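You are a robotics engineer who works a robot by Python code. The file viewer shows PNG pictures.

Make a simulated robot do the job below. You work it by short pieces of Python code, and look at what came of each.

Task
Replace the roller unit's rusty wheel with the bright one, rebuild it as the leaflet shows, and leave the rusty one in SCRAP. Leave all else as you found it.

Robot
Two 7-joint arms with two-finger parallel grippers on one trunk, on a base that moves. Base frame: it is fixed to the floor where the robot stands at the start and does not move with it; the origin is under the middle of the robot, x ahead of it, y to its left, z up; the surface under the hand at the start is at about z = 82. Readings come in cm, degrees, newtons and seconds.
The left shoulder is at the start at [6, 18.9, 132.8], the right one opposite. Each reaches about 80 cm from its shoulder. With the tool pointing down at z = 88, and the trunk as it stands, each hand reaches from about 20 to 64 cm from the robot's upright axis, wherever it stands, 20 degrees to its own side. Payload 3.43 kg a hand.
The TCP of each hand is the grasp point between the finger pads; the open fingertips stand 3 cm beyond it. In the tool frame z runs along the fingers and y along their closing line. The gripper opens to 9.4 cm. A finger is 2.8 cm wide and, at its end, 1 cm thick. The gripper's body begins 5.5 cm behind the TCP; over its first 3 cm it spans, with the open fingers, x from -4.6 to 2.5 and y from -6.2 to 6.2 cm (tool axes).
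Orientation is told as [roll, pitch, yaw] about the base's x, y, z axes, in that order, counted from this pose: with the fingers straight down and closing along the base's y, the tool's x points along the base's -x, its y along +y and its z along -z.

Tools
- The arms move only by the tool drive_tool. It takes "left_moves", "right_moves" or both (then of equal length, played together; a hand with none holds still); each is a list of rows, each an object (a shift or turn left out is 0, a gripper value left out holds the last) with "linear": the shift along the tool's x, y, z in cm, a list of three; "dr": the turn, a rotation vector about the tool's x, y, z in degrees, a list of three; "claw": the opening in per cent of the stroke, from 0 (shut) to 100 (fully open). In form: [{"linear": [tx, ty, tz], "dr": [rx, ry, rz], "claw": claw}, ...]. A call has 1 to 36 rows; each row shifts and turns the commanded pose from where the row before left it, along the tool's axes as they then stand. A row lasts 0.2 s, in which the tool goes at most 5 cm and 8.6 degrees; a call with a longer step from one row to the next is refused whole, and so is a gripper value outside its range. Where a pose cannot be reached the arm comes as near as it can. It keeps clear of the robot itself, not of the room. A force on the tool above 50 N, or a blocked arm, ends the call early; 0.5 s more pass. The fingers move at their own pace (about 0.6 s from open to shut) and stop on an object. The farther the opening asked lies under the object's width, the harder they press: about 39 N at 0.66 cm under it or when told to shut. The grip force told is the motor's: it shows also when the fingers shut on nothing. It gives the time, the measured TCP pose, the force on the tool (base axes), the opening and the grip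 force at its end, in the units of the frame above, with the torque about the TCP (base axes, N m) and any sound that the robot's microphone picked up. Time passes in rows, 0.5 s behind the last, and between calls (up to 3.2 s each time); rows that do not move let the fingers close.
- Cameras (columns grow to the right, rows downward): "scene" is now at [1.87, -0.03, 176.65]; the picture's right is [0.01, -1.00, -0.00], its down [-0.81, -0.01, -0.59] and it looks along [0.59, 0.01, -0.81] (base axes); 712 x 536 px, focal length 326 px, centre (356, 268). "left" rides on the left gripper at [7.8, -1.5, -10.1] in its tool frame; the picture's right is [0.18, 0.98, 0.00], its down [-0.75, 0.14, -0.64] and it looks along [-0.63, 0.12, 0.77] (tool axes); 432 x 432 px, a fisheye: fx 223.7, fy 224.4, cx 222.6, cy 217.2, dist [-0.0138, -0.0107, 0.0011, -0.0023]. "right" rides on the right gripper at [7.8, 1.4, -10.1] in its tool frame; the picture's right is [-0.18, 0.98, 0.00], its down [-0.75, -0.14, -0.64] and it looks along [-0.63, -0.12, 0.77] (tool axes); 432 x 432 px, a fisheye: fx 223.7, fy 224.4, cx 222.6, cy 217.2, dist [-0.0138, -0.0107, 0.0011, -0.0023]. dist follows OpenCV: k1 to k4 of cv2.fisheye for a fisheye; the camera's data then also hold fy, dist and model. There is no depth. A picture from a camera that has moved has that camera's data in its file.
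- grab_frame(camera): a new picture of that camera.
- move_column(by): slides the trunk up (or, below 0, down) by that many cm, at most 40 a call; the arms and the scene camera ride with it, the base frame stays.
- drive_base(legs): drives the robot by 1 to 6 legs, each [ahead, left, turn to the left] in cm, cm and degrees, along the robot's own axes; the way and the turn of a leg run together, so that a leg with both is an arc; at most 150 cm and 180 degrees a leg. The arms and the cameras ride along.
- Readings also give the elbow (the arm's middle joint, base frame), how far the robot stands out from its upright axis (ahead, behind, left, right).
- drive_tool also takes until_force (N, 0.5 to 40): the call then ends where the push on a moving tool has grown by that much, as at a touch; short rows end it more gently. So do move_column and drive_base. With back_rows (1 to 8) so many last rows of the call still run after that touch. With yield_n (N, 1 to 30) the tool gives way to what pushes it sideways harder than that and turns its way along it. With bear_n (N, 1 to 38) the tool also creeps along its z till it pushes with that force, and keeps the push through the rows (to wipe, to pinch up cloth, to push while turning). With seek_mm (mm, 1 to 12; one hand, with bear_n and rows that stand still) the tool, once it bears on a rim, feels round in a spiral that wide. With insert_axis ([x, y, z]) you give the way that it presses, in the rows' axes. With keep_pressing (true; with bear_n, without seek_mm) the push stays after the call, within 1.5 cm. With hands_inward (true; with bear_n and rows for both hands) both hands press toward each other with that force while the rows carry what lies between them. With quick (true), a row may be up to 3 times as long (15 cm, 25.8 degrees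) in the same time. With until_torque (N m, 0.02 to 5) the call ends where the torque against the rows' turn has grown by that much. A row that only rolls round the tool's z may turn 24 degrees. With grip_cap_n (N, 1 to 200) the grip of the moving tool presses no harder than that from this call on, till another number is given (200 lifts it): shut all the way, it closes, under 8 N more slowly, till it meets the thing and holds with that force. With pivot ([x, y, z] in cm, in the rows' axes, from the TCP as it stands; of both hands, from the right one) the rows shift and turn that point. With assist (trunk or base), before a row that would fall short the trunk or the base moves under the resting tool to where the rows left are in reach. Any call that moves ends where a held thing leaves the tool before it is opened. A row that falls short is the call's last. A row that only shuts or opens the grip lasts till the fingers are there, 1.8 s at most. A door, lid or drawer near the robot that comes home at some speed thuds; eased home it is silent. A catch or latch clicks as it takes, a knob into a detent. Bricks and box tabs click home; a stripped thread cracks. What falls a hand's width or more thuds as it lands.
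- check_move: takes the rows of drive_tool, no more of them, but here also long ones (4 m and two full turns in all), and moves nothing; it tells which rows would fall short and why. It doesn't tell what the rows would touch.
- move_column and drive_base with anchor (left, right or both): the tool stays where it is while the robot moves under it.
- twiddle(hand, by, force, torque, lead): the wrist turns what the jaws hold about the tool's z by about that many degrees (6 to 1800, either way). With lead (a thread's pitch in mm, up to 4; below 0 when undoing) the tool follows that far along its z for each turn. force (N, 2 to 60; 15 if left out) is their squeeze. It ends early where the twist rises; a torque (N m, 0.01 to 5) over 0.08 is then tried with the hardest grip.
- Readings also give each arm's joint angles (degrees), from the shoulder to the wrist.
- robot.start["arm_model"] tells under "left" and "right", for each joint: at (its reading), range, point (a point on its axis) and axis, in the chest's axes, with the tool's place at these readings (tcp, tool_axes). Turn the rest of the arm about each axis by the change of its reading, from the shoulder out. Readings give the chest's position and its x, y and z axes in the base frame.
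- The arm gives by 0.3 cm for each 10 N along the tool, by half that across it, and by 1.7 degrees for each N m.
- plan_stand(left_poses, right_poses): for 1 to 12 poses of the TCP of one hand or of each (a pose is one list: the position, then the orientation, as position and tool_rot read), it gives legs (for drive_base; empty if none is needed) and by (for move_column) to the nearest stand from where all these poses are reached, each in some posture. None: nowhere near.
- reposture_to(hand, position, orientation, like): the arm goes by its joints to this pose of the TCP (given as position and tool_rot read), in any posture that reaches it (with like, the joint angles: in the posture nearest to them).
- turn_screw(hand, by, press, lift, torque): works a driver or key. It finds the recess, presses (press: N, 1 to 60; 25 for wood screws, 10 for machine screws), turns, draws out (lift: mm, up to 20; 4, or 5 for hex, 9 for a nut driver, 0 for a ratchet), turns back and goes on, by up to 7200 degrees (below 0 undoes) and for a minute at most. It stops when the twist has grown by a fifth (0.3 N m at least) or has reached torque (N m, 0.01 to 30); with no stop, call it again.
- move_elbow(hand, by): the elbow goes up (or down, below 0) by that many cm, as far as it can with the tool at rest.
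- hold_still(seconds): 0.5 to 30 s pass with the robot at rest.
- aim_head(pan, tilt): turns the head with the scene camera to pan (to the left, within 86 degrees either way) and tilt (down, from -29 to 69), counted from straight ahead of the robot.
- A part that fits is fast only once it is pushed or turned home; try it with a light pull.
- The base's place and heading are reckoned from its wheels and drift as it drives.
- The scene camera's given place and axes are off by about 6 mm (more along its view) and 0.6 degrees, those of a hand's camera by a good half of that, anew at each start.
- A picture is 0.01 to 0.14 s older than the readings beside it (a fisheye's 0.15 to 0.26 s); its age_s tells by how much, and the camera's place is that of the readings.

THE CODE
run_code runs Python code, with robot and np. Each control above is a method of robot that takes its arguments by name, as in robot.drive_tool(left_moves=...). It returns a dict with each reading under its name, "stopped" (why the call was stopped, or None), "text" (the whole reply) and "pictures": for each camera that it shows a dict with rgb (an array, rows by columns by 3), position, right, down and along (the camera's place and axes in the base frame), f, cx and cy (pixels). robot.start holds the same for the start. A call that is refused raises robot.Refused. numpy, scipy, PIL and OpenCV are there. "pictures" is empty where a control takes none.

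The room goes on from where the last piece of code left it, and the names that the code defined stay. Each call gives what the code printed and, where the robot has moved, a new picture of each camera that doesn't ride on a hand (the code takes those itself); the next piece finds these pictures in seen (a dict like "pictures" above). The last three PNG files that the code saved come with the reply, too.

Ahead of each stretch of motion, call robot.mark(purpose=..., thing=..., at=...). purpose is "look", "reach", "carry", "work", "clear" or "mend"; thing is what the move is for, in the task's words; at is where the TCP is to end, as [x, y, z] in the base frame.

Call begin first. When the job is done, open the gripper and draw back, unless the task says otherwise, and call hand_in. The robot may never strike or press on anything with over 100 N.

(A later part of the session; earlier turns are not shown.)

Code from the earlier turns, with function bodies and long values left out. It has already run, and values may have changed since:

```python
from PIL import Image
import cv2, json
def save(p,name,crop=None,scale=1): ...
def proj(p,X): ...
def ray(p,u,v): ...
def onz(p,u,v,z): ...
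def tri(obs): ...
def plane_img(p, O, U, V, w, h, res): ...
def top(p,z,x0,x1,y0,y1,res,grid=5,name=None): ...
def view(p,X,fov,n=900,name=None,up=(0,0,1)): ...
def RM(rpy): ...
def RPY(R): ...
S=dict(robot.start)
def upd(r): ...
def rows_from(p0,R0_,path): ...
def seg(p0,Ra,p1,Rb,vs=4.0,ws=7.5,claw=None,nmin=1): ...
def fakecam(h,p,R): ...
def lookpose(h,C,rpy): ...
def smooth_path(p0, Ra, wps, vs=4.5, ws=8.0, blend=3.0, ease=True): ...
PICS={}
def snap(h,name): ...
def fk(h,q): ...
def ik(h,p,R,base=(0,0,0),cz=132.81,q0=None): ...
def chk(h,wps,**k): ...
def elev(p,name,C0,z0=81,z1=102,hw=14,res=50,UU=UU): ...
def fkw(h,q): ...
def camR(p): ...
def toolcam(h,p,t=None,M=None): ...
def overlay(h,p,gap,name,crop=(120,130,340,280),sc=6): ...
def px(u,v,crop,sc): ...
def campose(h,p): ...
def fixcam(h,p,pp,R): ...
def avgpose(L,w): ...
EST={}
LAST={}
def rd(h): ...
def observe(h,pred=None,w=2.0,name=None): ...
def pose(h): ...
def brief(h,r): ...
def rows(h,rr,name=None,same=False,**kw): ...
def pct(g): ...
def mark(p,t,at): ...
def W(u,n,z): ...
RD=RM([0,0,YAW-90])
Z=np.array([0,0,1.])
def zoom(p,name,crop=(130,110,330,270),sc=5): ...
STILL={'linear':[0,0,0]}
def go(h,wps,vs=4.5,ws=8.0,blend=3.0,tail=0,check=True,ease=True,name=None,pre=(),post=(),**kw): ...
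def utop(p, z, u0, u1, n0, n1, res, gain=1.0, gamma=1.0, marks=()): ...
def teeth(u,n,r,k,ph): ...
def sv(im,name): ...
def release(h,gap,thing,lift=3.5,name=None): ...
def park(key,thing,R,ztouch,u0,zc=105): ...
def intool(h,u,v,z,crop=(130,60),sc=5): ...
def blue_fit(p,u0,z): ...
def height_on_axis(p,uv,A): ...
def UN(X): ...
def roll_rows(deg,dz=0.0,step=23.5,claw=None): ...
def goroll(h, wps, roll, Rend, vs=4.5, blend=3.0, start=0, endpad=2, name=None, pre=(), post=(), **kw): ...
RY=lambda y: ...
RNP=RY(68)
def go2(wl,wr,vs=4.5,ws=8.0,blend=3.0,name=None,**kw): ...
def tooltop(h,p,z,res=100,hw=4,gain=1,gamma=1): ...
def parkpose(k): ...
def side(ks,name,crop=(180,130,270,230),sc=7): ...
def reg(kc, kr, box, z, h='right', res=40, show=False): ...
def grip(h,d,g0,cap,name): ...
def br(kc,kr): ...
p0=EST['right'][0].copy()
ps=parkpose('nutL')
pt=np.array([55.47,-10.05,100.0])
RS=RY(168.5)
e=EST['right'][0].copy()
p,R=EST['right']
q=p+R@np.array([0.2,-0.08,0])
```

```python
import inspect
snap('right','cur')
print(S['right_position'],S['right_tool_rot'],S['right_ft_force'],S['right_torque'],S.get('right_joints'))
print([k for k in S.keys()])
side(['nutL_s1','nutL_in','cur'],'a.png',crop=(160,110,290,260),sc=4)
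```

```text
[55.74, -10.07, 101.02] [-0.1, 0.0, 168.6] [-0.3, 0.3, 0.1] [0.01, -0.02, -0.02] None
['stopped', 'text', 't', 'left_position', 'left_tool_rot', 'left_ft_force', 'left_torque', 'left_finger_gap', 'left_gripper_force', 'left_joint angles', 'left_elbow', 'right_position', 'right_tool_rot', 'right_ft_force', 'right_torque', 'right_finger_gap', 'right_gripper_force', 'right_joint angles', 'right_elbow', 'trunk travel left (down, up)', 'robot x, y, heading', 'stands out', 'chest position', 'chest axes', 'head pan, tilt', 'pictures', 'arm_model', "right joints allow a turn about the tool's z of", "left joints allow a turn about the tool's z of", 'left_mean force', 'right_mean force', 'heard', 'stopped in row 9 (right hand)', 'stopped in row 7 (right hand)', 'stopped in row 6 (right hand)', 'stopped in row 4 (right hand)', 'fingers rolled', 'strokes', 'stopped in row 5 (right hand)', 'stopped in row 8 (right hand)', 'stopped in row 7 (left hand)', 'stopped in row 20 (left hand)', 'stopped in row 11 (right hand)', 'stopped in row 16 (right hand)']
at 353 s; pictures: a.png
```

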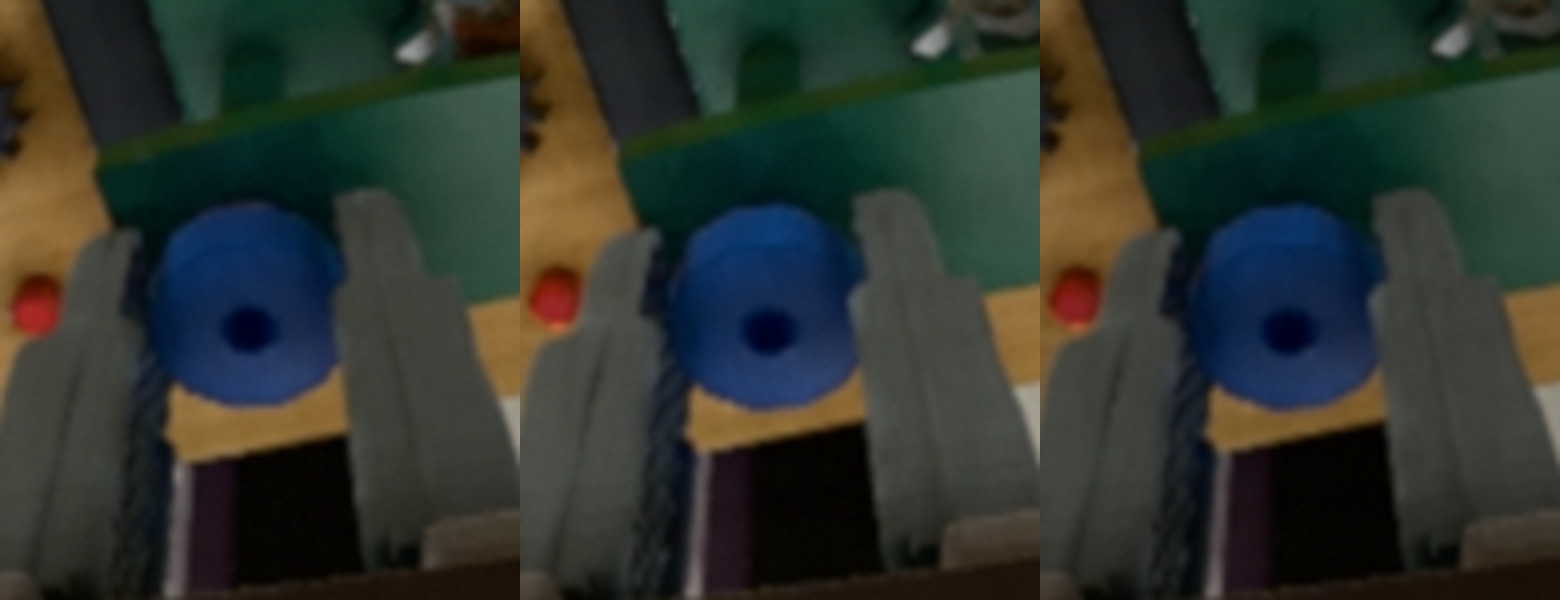

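```python
mark('work','left blue nut',[55.55,-10.08,100.6])
r=rows('right',[STILL,STILL],name='nutL_seek',bear_n=8,seek_mm=2.5)
print(r['text'])
for nm,box,z in [('held',(-1.2,1.2,-1.2,1.2),1.5)]:
    print(nm,reg('nutL_seek','nutL_s1',box,z))
side(['nutL_s1','nutL_in','nutL_seek'],'a.png',crop=(160,110,290,260),sc=4)
```

```text
right t 359.8 pos [55.6, -10.17, 100.36] rot [-0.1, 0.3, 168.0] F [0.0, -2.0, -0.1] T [-0.03, -0.03, 0.0] gap 3.02 gf 22.0 stop stopped in row 2 (right hand): it sank and bears again, or is held from two sides; the commanded pose is now the measured one
   > left_mean force: [-0.12, -0.02, 0.04]
   > right_mean force: [-1.9, -1.09, 6.6]
   > the right tool went since the first touch: [-0.01, 0.0, -0.01]
   > stopped in row 2 (right hand): it sank and bears again, or is held from two sides; the commanded pose is now the measured one
   est [ 55.62 -10.13 100.33] [ -0.08   0.31 168.03] meas-pred None
t: 359.8
left_position: [67.87, 30.01, 107.96]
left_tool_rot: [-0.3, 0.0, 30.1]
left_ft_force: [-0.8, -0.7, -0.1]
left_mean force: [-0.12, -0.02, 0.04]
left_torque: [0.0, 0.01, 0.0]
left_finger_gap: 9.38
left_gripper_force: 0.2
left_joint angles: [24.4, 20.0, 19.3, 103.0, 0.3, 37.6, 11.5]
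left_elbow: [49.3, 24.07, 148.01]
right_position: [55.6, -10.17, 100.36]
right_tool_rot: [-0.1, 0.3, 168.0]
right_ft_force: [0.0, -2.0, -0.1]
right_mean force: [-1.9, -1.09, 6.6]
right_torque: [-0.03, -0.03, 0.0]
right_finger_gap: 3.02
right_gripper_force: 22.0
right_joint angles: [-24.5, 9.2, 42.8, 110.5, -0.4, 17.1, -149.2]
right_elbow: [44.33, -13.86, 145.89]
right joints allow a turn about the tool's z of: [320.0, -20.0]
the right tool went since the first touch: [-0.01, 0.0, -0.01]
trunk travel left (down, up): [-80.2, 18.8]
robot x, y, heading: [24.09, 0.1, -6.0]
stands out: [45.6, 25.5, 40.3, 27.5]
chest position: [24.38, 0.02, 122.87]
chest axes: [[0.9944, -0.1054, -0.0014], [0.1054, 0.9944, -0.0004], [0.0014, 0.0002, 1.0]]
head pan, tilt: [0.5, 54.0]
stopped in row 2 (right hand): it sank and bears again, or is held from two sides; the commanded pose is now the measured one
held (array([-0.07, -0.01], dtype=float32), 0.99)
at 360 s; pictures: scene, a.png
```

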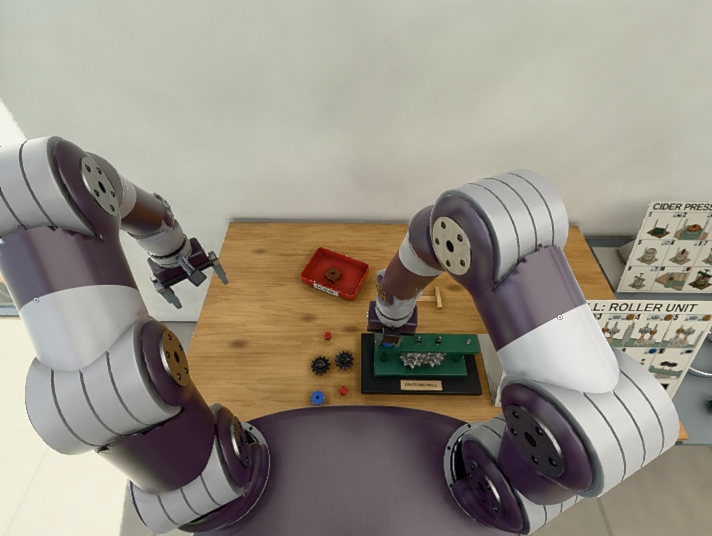

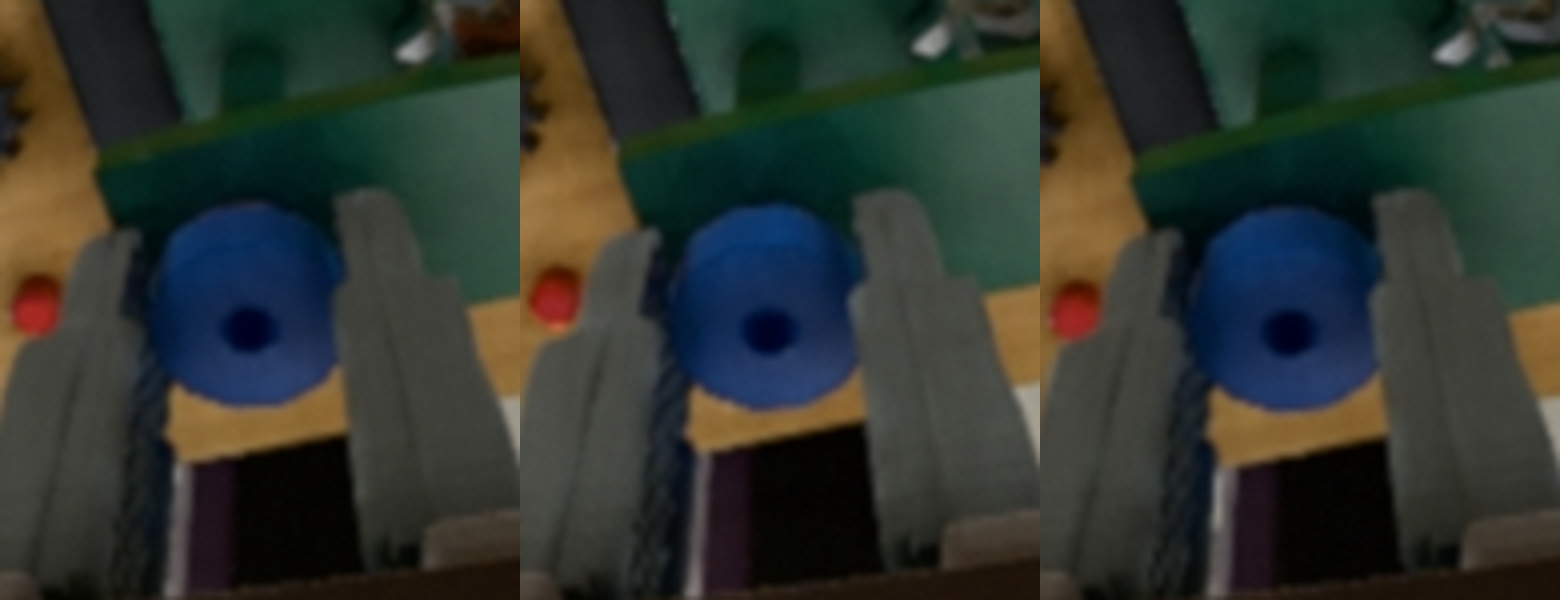

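```python
mark('work','left blue nut',[55.6,-10.13,100.2])
r=rows('right',roll_rows(300,0.0),name='nutL_on1',bear_n=5,until_torque=0.3)
print(r['right_joint angles'],r.get('heard'))
side(['nutL_seek','nutL_on1'],'a.png',crop=(160,110,290,260),sc=4)
```

```text
right t 363.0 pos [55.55, -10.13, 100.08] rot [0.0, 0.4, -132.2] F [-0.8, -1.2, 2.5] T [-0.08, 0.0, 0.05] gap 3.0 gf 21.2 stop None
   est [ 55.58 -10.13 100.15] [   0.09    0.35 -132.13] meas-pred None
[-24.5, 9.8, 42.4, 110.7, 0.1, 16.7, 150.5] None
at 363 s; pictures: scene, a.png
```

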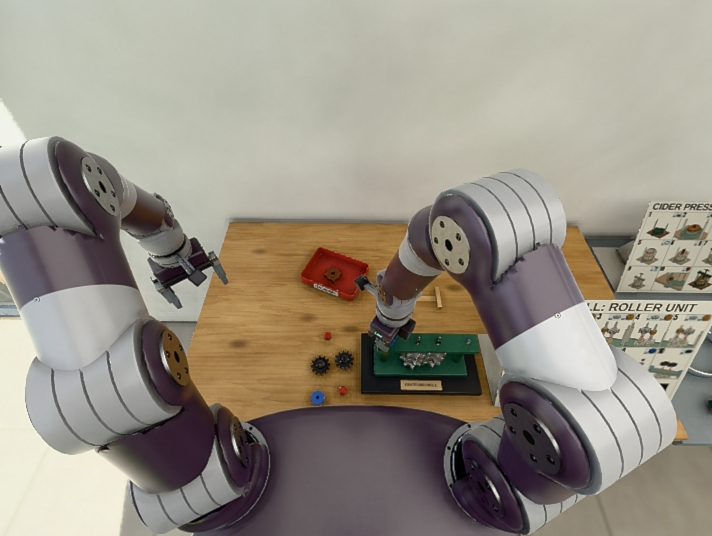

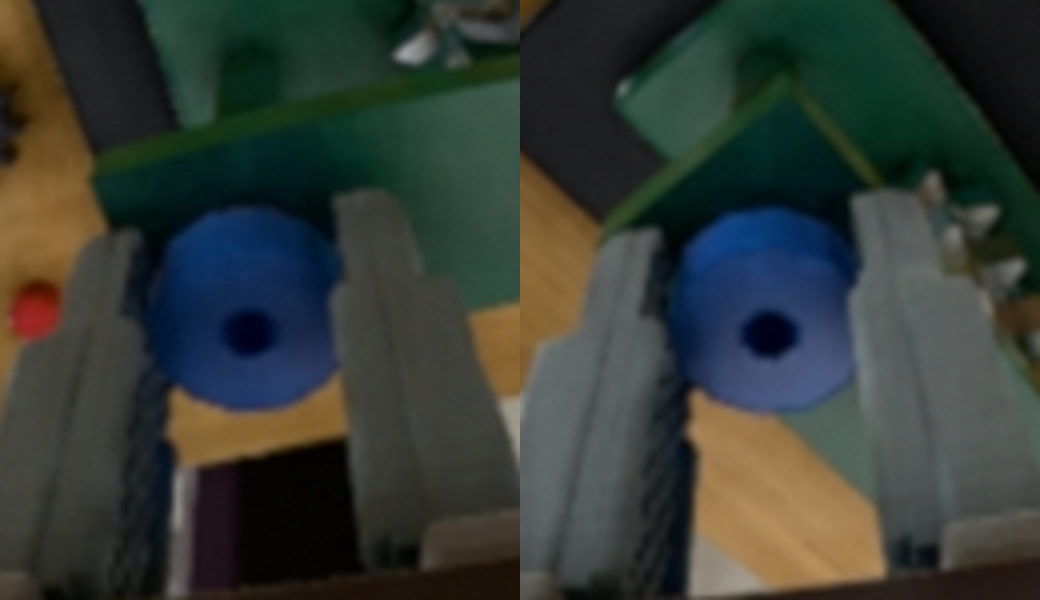

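```python
mark('work','left blue nut',[55.58,-10.12,99.9])
r=rows('right',[{'claw':pct(3.9)}]+roll_rows(-300,-0.2),name='nutL_back1')
r=upd(robot.twiddle(hand='right',by=1500,force=15,lead=1.5,torque=0.35)); brief('right',r); observe('right',name='nutL_tw')
print(r['right_joint angles'])
side(['nutL_grip','nutL_back1','nutL_tw'],'a.png',crop=(160,110,290,260),sc=4)
```

```text
right t 366.7 pos [55.62, -10.04, 100.46] rot [0.0, 0.3, 168.2] F [0.1, 0.1, 0.0] T [0.01, -0.03, 0.04] gap 3.9 gf 0.1 stop None
   est [ 55.53  -9.95 100.41] [  0.02   0.32 168.22] meas-pred None
right t 434.6 pos [55.6, -10.17, 100.12] rot [0.1, -1.0, -52.1] F [-0.6, -0.2, -0.2] T [-0.02, -0.01, 0.02] gap 4.56 gf 0.1 stop the twist at the wrist rose to the torque asked for
   > left_mean force: [-0.1, 0.06, 0.1]
   > right_mean force: [-0.02, -0.31, 0.1]
   > fingers rolled: 1164.0
   > strokes: 8
   > stopped: the twist at the wrist rose to the torque asked for
   est [ 55.6  -10.16 100.12] [  0.15  -0.98 -52.13] meas-pred None
[-25.0, 12.9, 37.6, 114.0, -3.5, 14.9, 74.5]
at 435 s; pictures: scene, a.png
```

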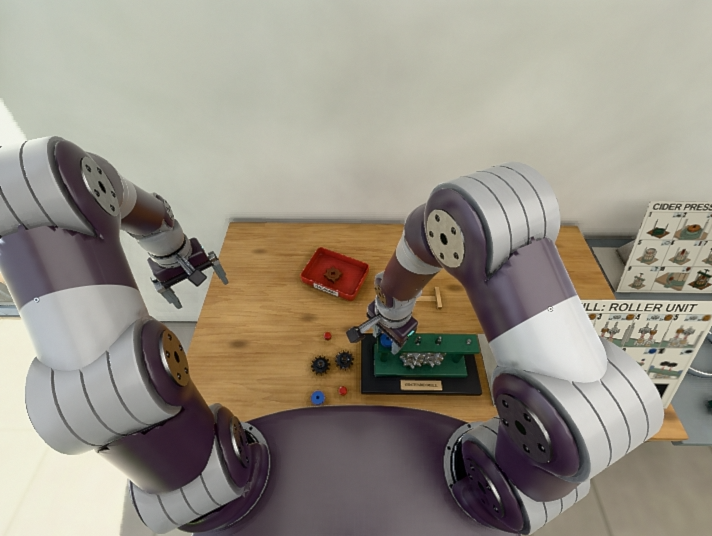

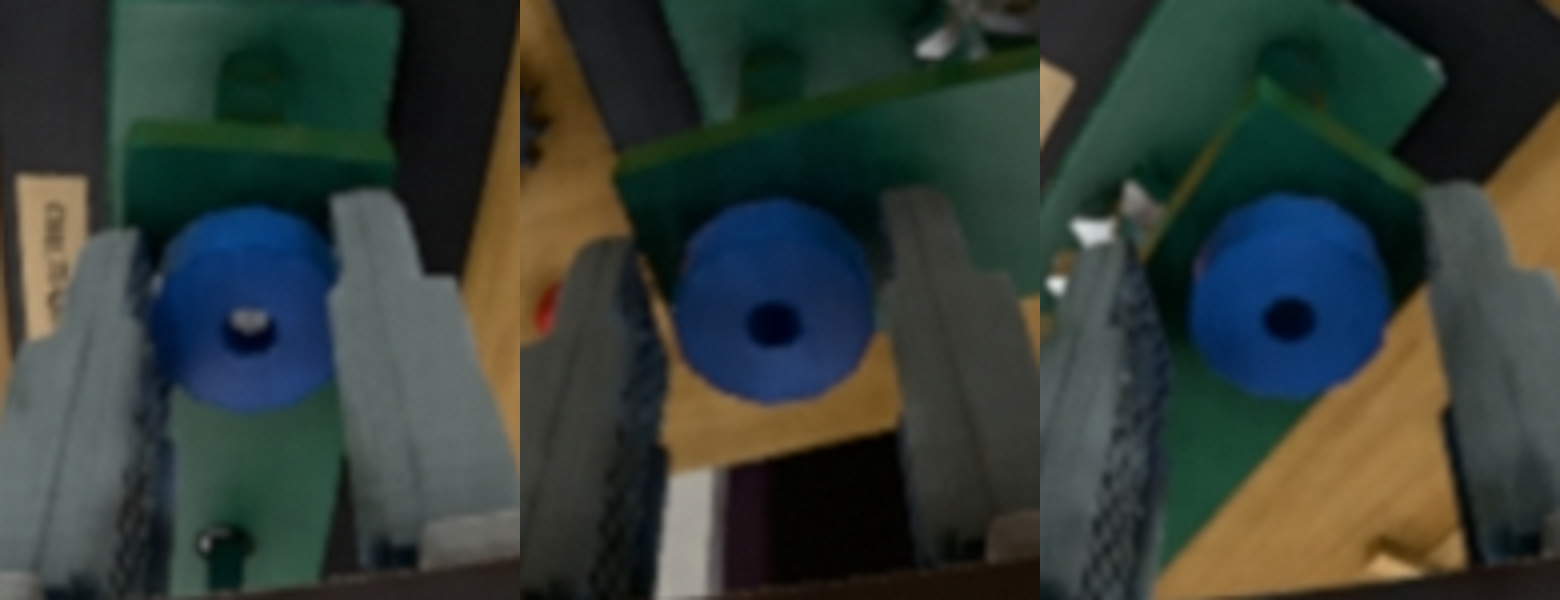

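```python
def enh(k,crop,sc=8,g=0.55):
    a=np.array(Image.fromarray(PICS[k]['rgb']).crop(crop).resize(((crop[2]-crop[0])*sc,(crop[3]-crop[1])*sc),Image.BICUBIC)).astype(float)/255
    return (np.clip(a,0,1)**g*255).astype(np.uint8)
sv(np.hstack([enh(k,(190,150,255,220)) for k in ['nutL_pre','nutL_grip','nutL_tw']]),'a.png')
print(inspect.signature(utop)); 
print(PICS['nutL_pre']['tool'][0],RPY(PICS['nutL_pre']['tool'][1]))
ims=[utop(PICS[k],98.0,6,12.5,-3.5,3.5,res=70) for k in ['nutL_pre','nutL_grip','nutL_tw']]
print([type(i) for i in ims])
sv(np.hstack(ims),'b.png')
```

```text
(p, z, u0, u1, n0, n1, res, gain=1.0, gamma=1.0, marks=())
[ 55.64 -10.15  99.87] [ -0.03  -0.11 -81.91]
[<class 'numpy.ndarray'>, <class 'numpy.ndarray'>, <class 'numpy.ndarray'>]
at 435 s; pictures: a.png, b.png
```

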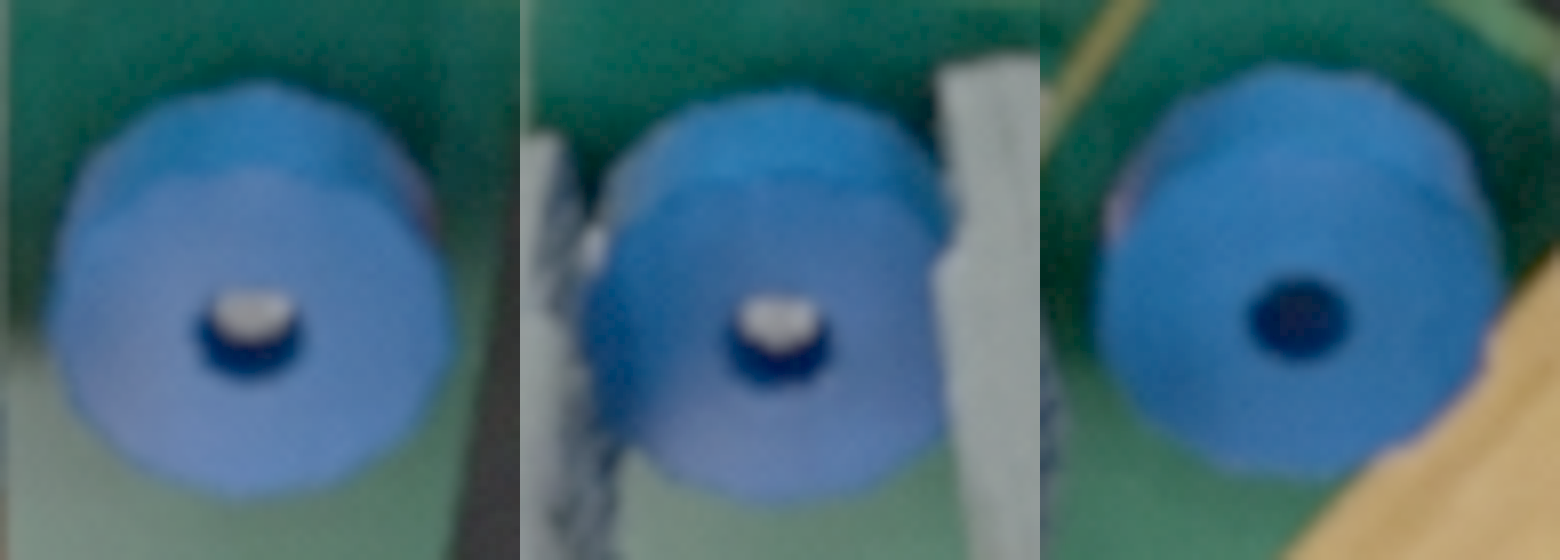

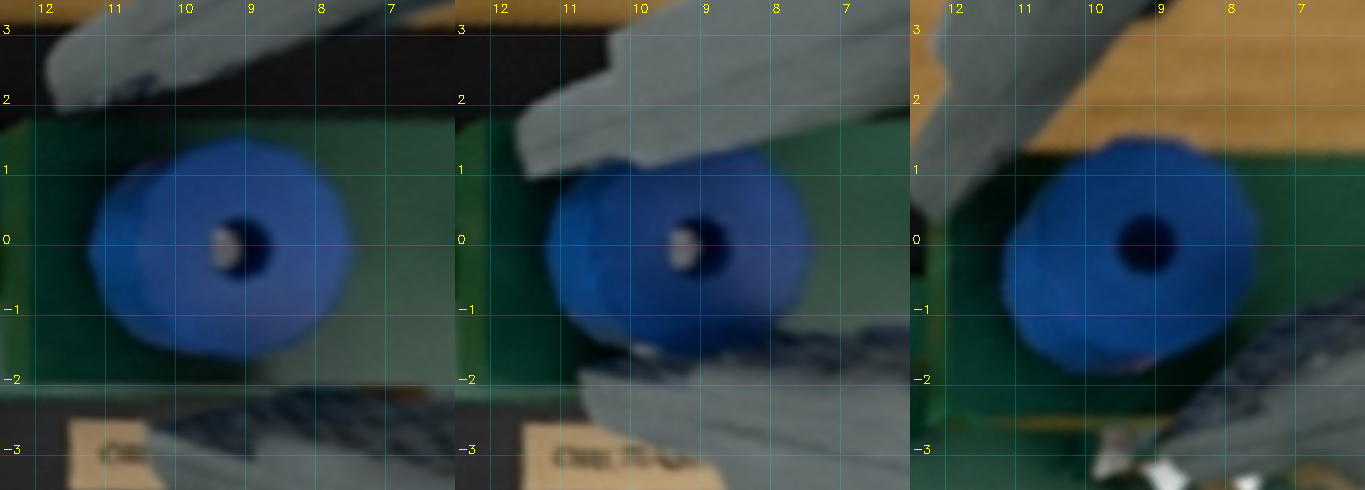

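```python
ims=[utop(PICS[k],96.5,5,13,-3.5,3.5,res=80,gain=1.6,gamma=0.7) for k in ['nutL_pre','nutL_tw']]
sv(np.hstack(ims),'a.png')
ims=[utop(PICS[k],98.0,8,10.2,-1.1,1.1,res=250,gain=2.5,gamma=0.7) for k in ['nutL_pre','nutL_tw']]
sv(np.hstack(ims),'b.png')
```

```text
at 435 s; pictures: a.png, b.png
```

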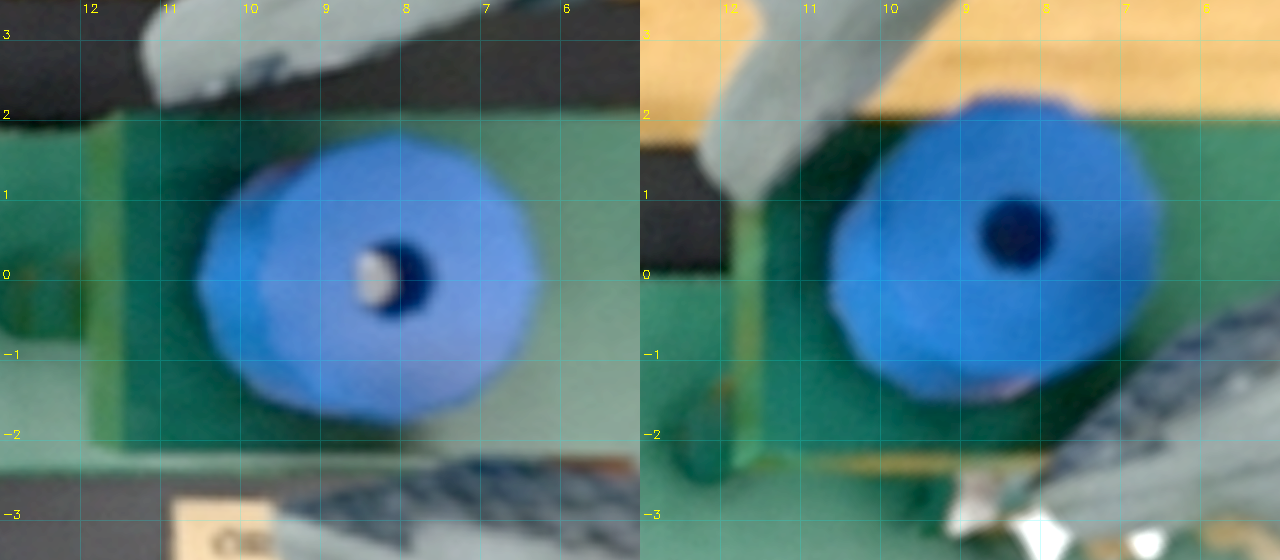

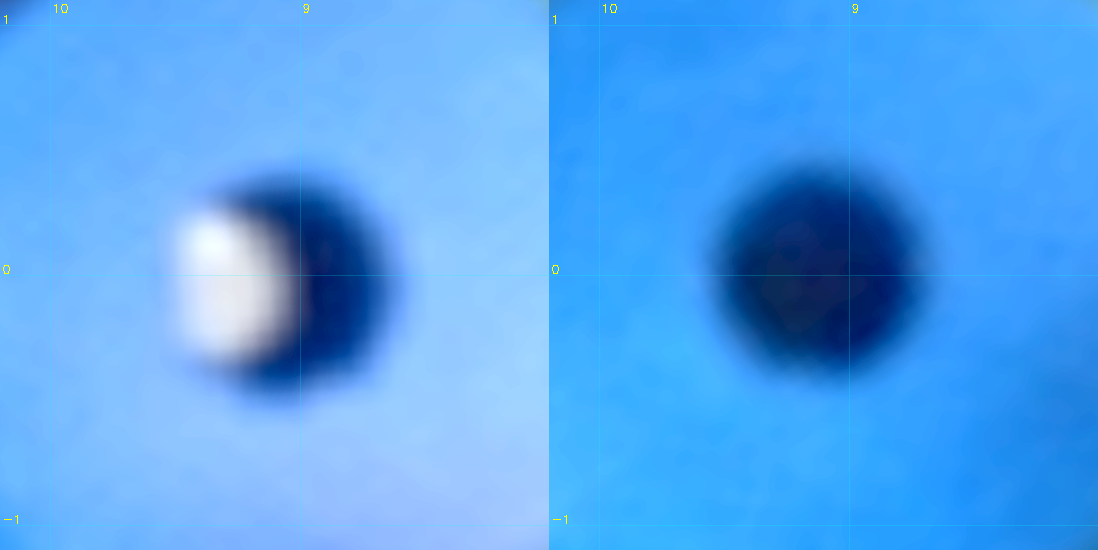

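```python
p,R=EST['right']; pk=parkpose('nutR'); print(pk, PICS['nutR_down']['tool'][0], PICS['nutR_left']['tool'][0])
mark('reach','right blue nut',pk)
r=go('right',[(p+3.2*Z,RM(0,0,-52.1) if False else RY(-56),None,2.0),(np.array([pk[0]+1.0,pk[1]-3.0,101.5]),RD,pct(4.6)),(pk+5*Z,RD,None),(pk,RD,None,2.0)],name='nutR_pick')
print('nut',reg('nutR_pick','nutR_down',(-1.1,1.6,-1.0,1.0),2.2))
side(['nutR_down','nutR_pick'],'a.png',crop=(160,110,290,260),sc=5)
```

```text
[48.35  7.16 85.73] [48.37  7.15 85.73] [48.33  7.17 89.2 ]
right t 437.6 pos [48.29, 7.12, 85.75] rot [-0.1, -0.2, -96.7] F [0.6, 0.4, 0.6] T [0.02, 0.01, -0.03] gap 4.56 gf 0.1 stop None
   est [48.33  7.17 85.73] [ -0.01  -0.09 -96.79] meas-pred [-0.04  0.02 -0.  ]
nut (array([0.11, 0.1 ], dtype=float32), 0.93)
at 438 s; pictures: scene, a.png
```

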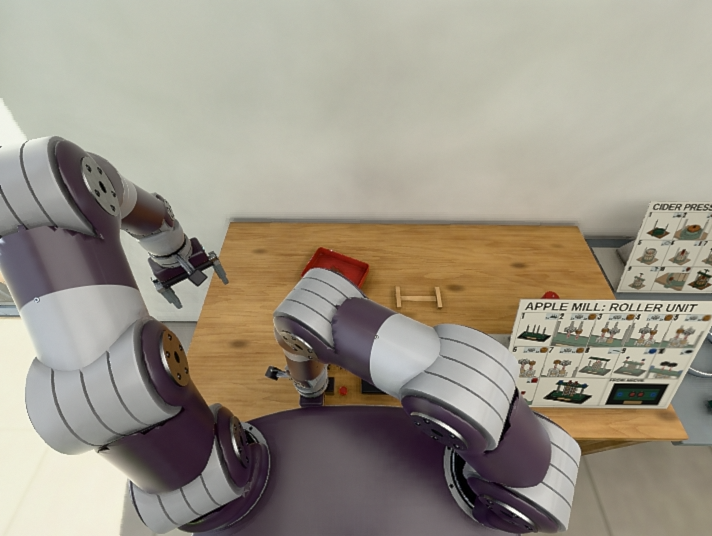

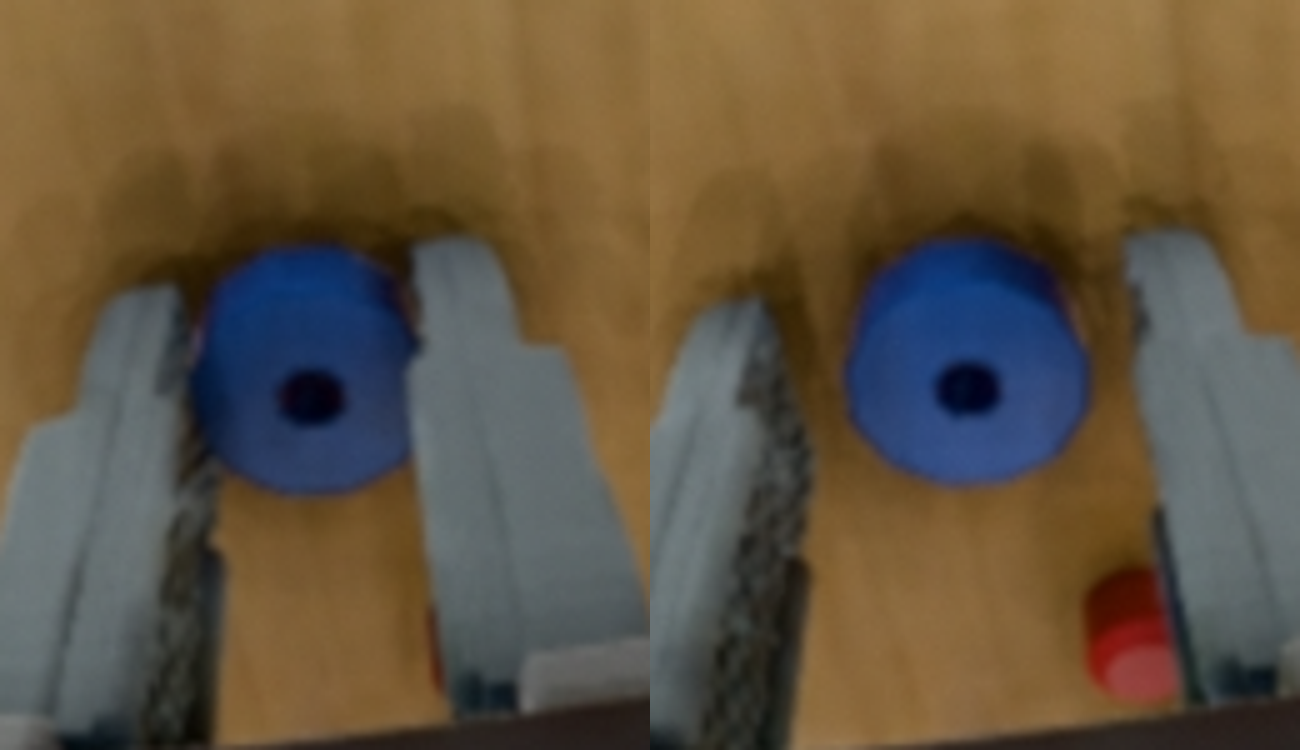

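```python
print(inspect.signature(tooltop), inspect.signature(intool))
def holec(k,z,h='right'):
    res=100; m=1.0
    a=plane_img(toolcam(h,PICS[k]),[m,-m,z],[0,1,0],[-1,0,0],2*m,2*m,res).astype(np.float32)
    b=cv2.GaussianBlur(a[...,2],(0,0),3); 
    lo=np.percentile(b,3); hi=np.median(b); w=np.clip(((lo+hi)/2-b),0,None)>0
    ii,jj=np.nonzero(w); return np.round([m-ii.mean()/res, -m+jj.mean()/res, 2*np.sqrt(w.sum()/np.pi)/res],3)
for k,z in [('nutL_tw',100.12-98.0),('nutL_on1',1.8),('nutL_seek',1.8),('nutL_down',85.33-83.5),('nutR_down',2.23),('nutR_pick',2.23),('nutR_up',2.23),('nutR_s6',2.23)]:
    print(k,holec(k,z))
```

```text
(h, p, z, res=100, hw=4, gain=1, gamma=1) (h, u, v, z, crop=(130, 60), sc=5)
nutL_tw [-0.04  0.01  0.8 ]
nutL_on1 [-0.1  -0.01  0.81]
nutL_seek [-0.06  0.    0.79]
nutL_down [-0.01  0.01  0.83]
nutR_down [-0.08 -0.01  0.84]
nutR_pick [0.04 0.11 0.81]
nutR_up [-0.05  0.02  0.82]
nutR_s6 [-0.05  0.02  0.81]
at 438 s; pictures: none, as the robot has not moved
```

```python
r=grip('right',[0.07,0.11],4.6,25,'nutR_regrip')
print(holec('nutR_regrip',2.23))
p,R=EST['right']; tp,tR=PICS['nutR_up']['tool']; print(tp,RPY(tR))
tgt=np.array([53.53,-28.33,102.93]); mark('carry','right blue nut',[53.53,-28.33,100.8])
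r=go('right',[(p+np.array([0,0,6.]),RD,None),(np.array([52.5,1.0,104.6]),RY(-85),None),(np.array([55.0,-14.0,104.8]),RY(-10),None),(np.array([53.6,-27.5,104.6]),RY(62),None),(tgt,RY(68.2),None,1.5)],name='nutR_over')
print('held',holec('nutR_over',2.23),holec('nutR_up',2.23))
side(['nutR_up','nutR_over'],'a.png',crop=(140,90,310,260),sc=4)
```

```text
right t 438.9 pos [48.34, 7.23, 85.7] rot [-0.1, 0.0, -96.7] F [0.5, -0.4, 0.0] T [-0.01, 0.02, 0.02] gap 2.92 gf 22.1 stop None
   > left_mean force: [-0.24, 0.15, -0.15]
   > right_mean force: [-0.15, 0.16, 1.12]
   est [48.4   7.26 85.72] [ -0.08  -0.04 -96.77] meas-pred [-0.1   0.07 -0.03]
[-0.14 -0.01  0.83]
[ 53.53 -28.33 102.93] [ 0.12  0.21 68.2 ]
right t 444.6 pos [53.45, -28.35, 102.78] rot [0.1, -0.3, 67.9] F [-0.1, 0.7, -0.1] T [0.03, 0.0, -0.03] gap 2.92 gf 22.1 stop None
   est [ 53.46 -28.33 102.89] [ 0.07 -0.13 68.09] meas-pred [-0.14 -0.01 -0.08]
held [-0.14  0.02  0.82] [-0.05  0.02  0.82]
at 445 s; pictures: scene, a.png
```

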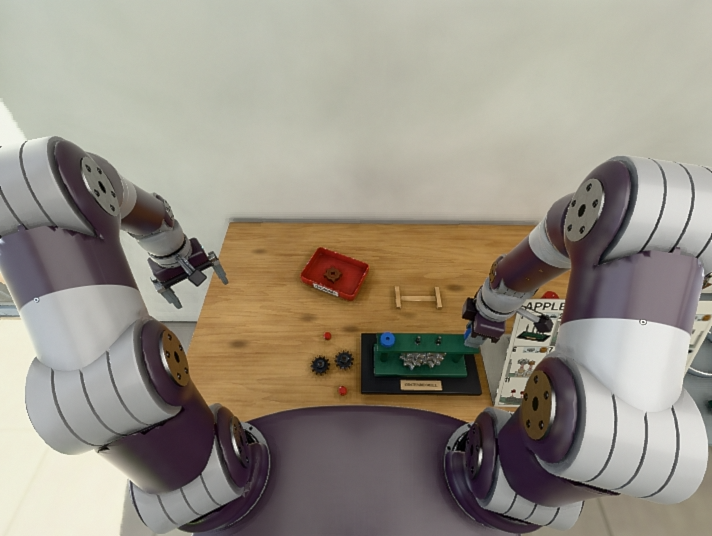

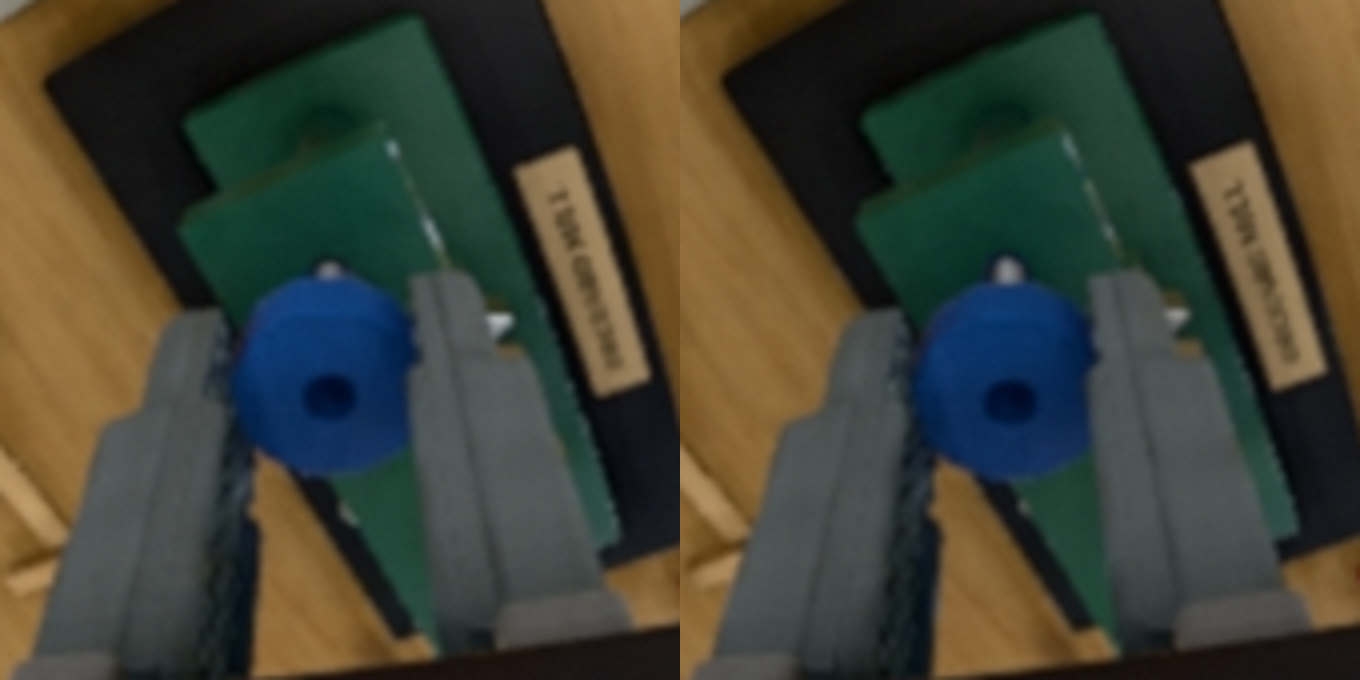

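```python
print('bridge end',reg('nutR_over','nutR_up',(0.6,3.8,-2.8,2.0),6.4))
print('stud foot',reg('nutR_over','nutR_up',(0.15,1.0,-0.7,0.7),6.4))
print('base',reg('nutR_over','nutR_up',(2,7,-6,5),102.9-84.5))
print('nut',reg('nutR_over','nutR_up',(-1.1,1.6,-1.0,1.0),2.2))
print('nut pick/regrip', reg('nutR_regrip','nutR_down',(-1.1,1.6,-1.0,1.0),2.2))
sv(np.hstack([tooltop('right',PICS[k],6.4,res=100,hw=3.5,gain=1.5,gamma=0.8) for k in ['nutR_up','nutR_over']]),'a.png')
```

```text
bridge end (array([ 0.11, -0.04], dtype=float32), 0.98)
stud foot (array([ 0.1 , -0.03], dtype=float32), 0.96)
base (array([ 0.12, -0.07], dtype=float32), 0.99)
nut (array([-0.09, -0.  ], dtype=float32), 0.98)
nut pick/regrip (array([-0.06, -0.01], dtype=float32), 0.99)
Traceback (most recent call last):
  File "code99", line 6, in <module>
    sv(np.hstack([tooltop('right',PICS[k],6.4,res=100,hw=3.5,gain=1.5,gamma=0.8) for k in ['nutR_up','nutR_over']]),'a.png')
                  ~~~~~~~^^^^^^^^^^^^^^^^^^^^^^^^^^^^^^^^^^^^^^^^^^^^^^^^^^^^^^^
  File "code71", line 8, in tooltop
    for k in range(2*hw+1):
             ~~~~~^^^^^^^^
TypeError: 'float' object cannot be interpreted as an integer
at 445 s; pictures: none, as the robot has not moved
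```

```python
p,R=EST['right']; q=p+R@np.array([0.18,-0.04,0]); print(q)
mark('carry','right blue nut',[q[0],q[1],100.8])
r=go('right',[(np.array([q[0],q[1],102.2]),RY(68.2),None,0.6),(np.array([q[0],q[1],100.55]),RY(68.2),None,0.45)],blend=0.3,until_force=5,name='nutR_in')
print(holec('nutR_in',2.23))
side(['nutR_s6','nutR_in'],'a.png',crop=(140,90,310,260),sc=4)
```

```text
[ 53.43 -28.52 102.89]
right t 446.1 pos [53.46, -28.54, 101.51] rot [-0.1, 0.1, 68.0] F [1.1, -1.0, 0.7] T [0.0, -0.02, 0.0] gap 2.92 gf 22.6 stop stopped in row 5 (right hand): the force on the tool changed by as much as was asked; the commanded pose now lies on the row's line, as far along as the tool got
   > stopped in row 5 (right hand): the force on the tool changed by as much as was asked; the commanded pose now lies on the row's line, as far along as the tool got
   est [ 53.49 -28.55 101.58] [-0.11  0.07 67.98] meas-pred None
[-0.15  0.01  0.83]
at 446 s; pictures: scene, a.png
```

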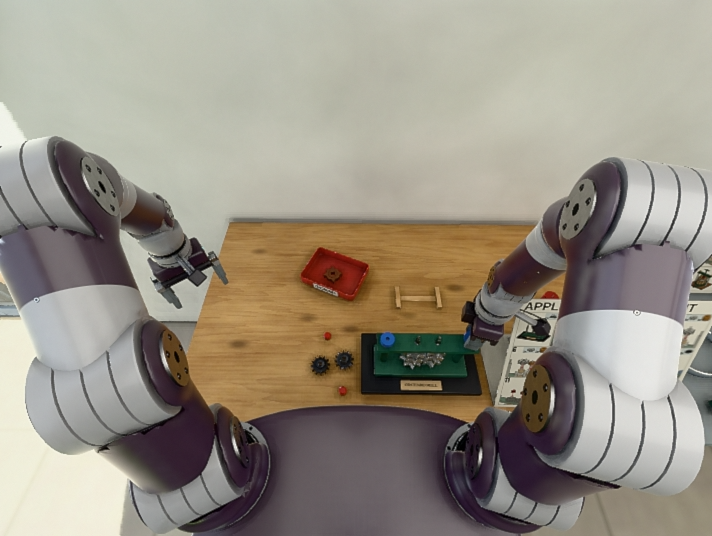

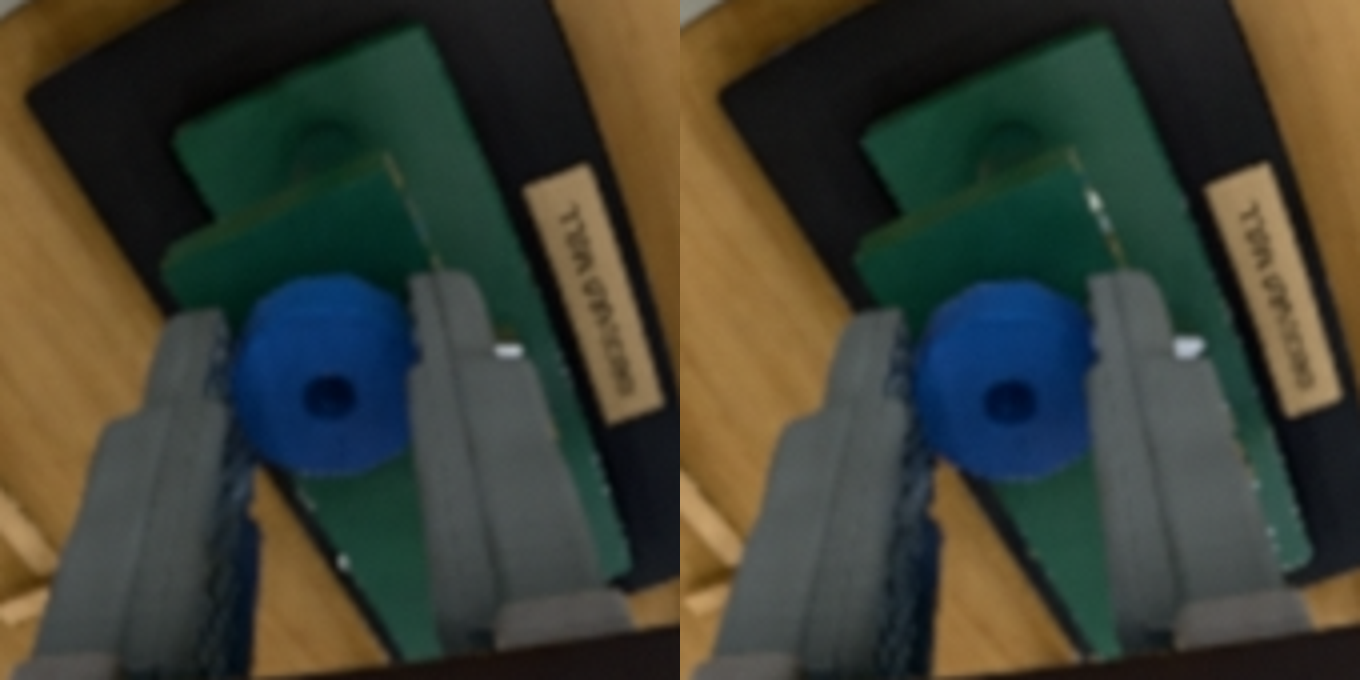

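```python
mark('work','right blue nut',[53.5,-28.48,100.8])
r=rows('right',[STILL,STILL],name='nutR_seek',bear_n=7,seek_mm=2.5)
print(holec('nutR_seek',2.23))
print('bridge end',reg('nutR_seek','nutR_s6',(1.6,3.5,-2.8,2.0),4.4))
side(['nutR_s6','nutR_seek'],'a.png',crop=(140,90,310,260),sc=4)
```

```text
right t 464.1 pos [53.4, -28.55, 100.62] rot [0.2, -0.2, 68.1] F [0.5, -0.5, 8.0] T [0.04, 0.02, 0.01] gap 2.92 gf 22.5 stop None
   > left_mean force: [-0.03, 0.01, -0.03]
   > right_mean force: [-0.39, 1.0, 5.66]
   > the right tool went since the first touch: [0.01, -0.01, -0.08]
   est [ 53.48 -28.43 100.7 ] [ 0.26 -0.22 68.14] meas-pred None
[-0.24  0.01  0.83]
bridge end (array([-0.1 , -0.03], dtype=float32), 0.98)
at 464 s; pictures: scene, a.png
```

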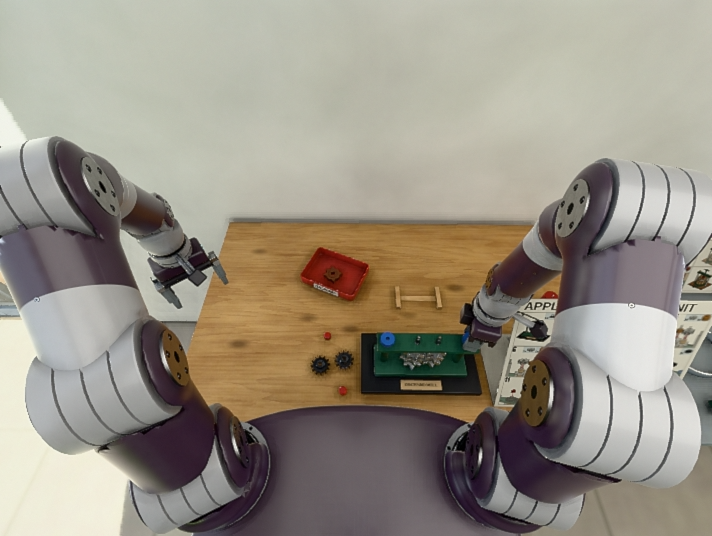

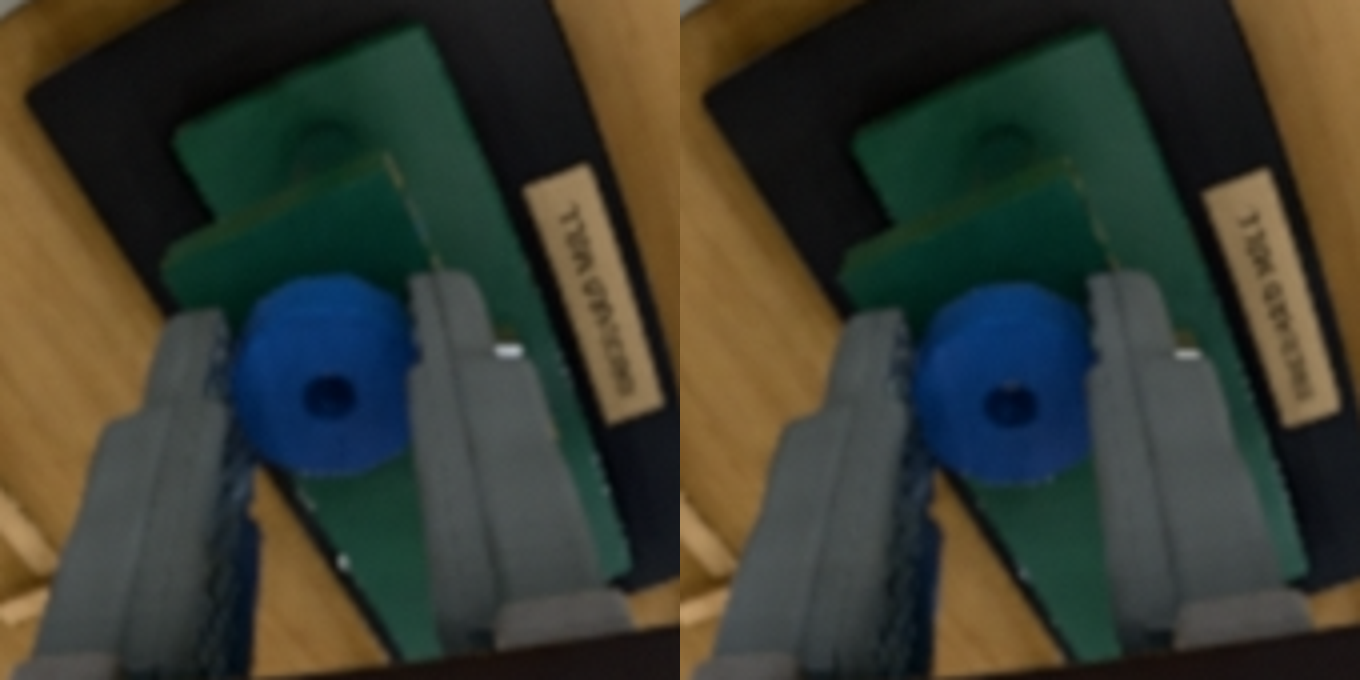

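```python
mark('work','right blue nut',[53.5,-28.4,100.55])
rr=roll_rows(240,0.0,step=8.4)
print(len(rr),max(x['dr'][2] for x in rr))
r=rows('right',rr,name='nutR_on1',bear_n=4,until_torque=0.3,pivot=[-0.11,0,0])
print(r['right_joint angles'],r.get('heard'),holec('nutR_on1',2.1))
side(['nutR_s5','nutR_on1'],'a.png',crop=(140,90,310,260),sc=4)
```

```text
30 8.275862068965518
right t 470.5 pos [53.61, -28.39, 100.64] rot [0.1, 0.1, -172.1] F [2.5, -1.5, 2.4] T [-0.2, 0.0, 0.06] gap 2.92 gf 22.1 stop None
   est [ 53.62 -28.39 100.61] [   0.08    0.08 -172.1 ] meas-pred None
[14.0, 11.1, 36.7, 118.8, 0.6, 13.3, 151.5] None [-0.14  0.01  0.81]
at 470 s; pictures: scene, a.png
```

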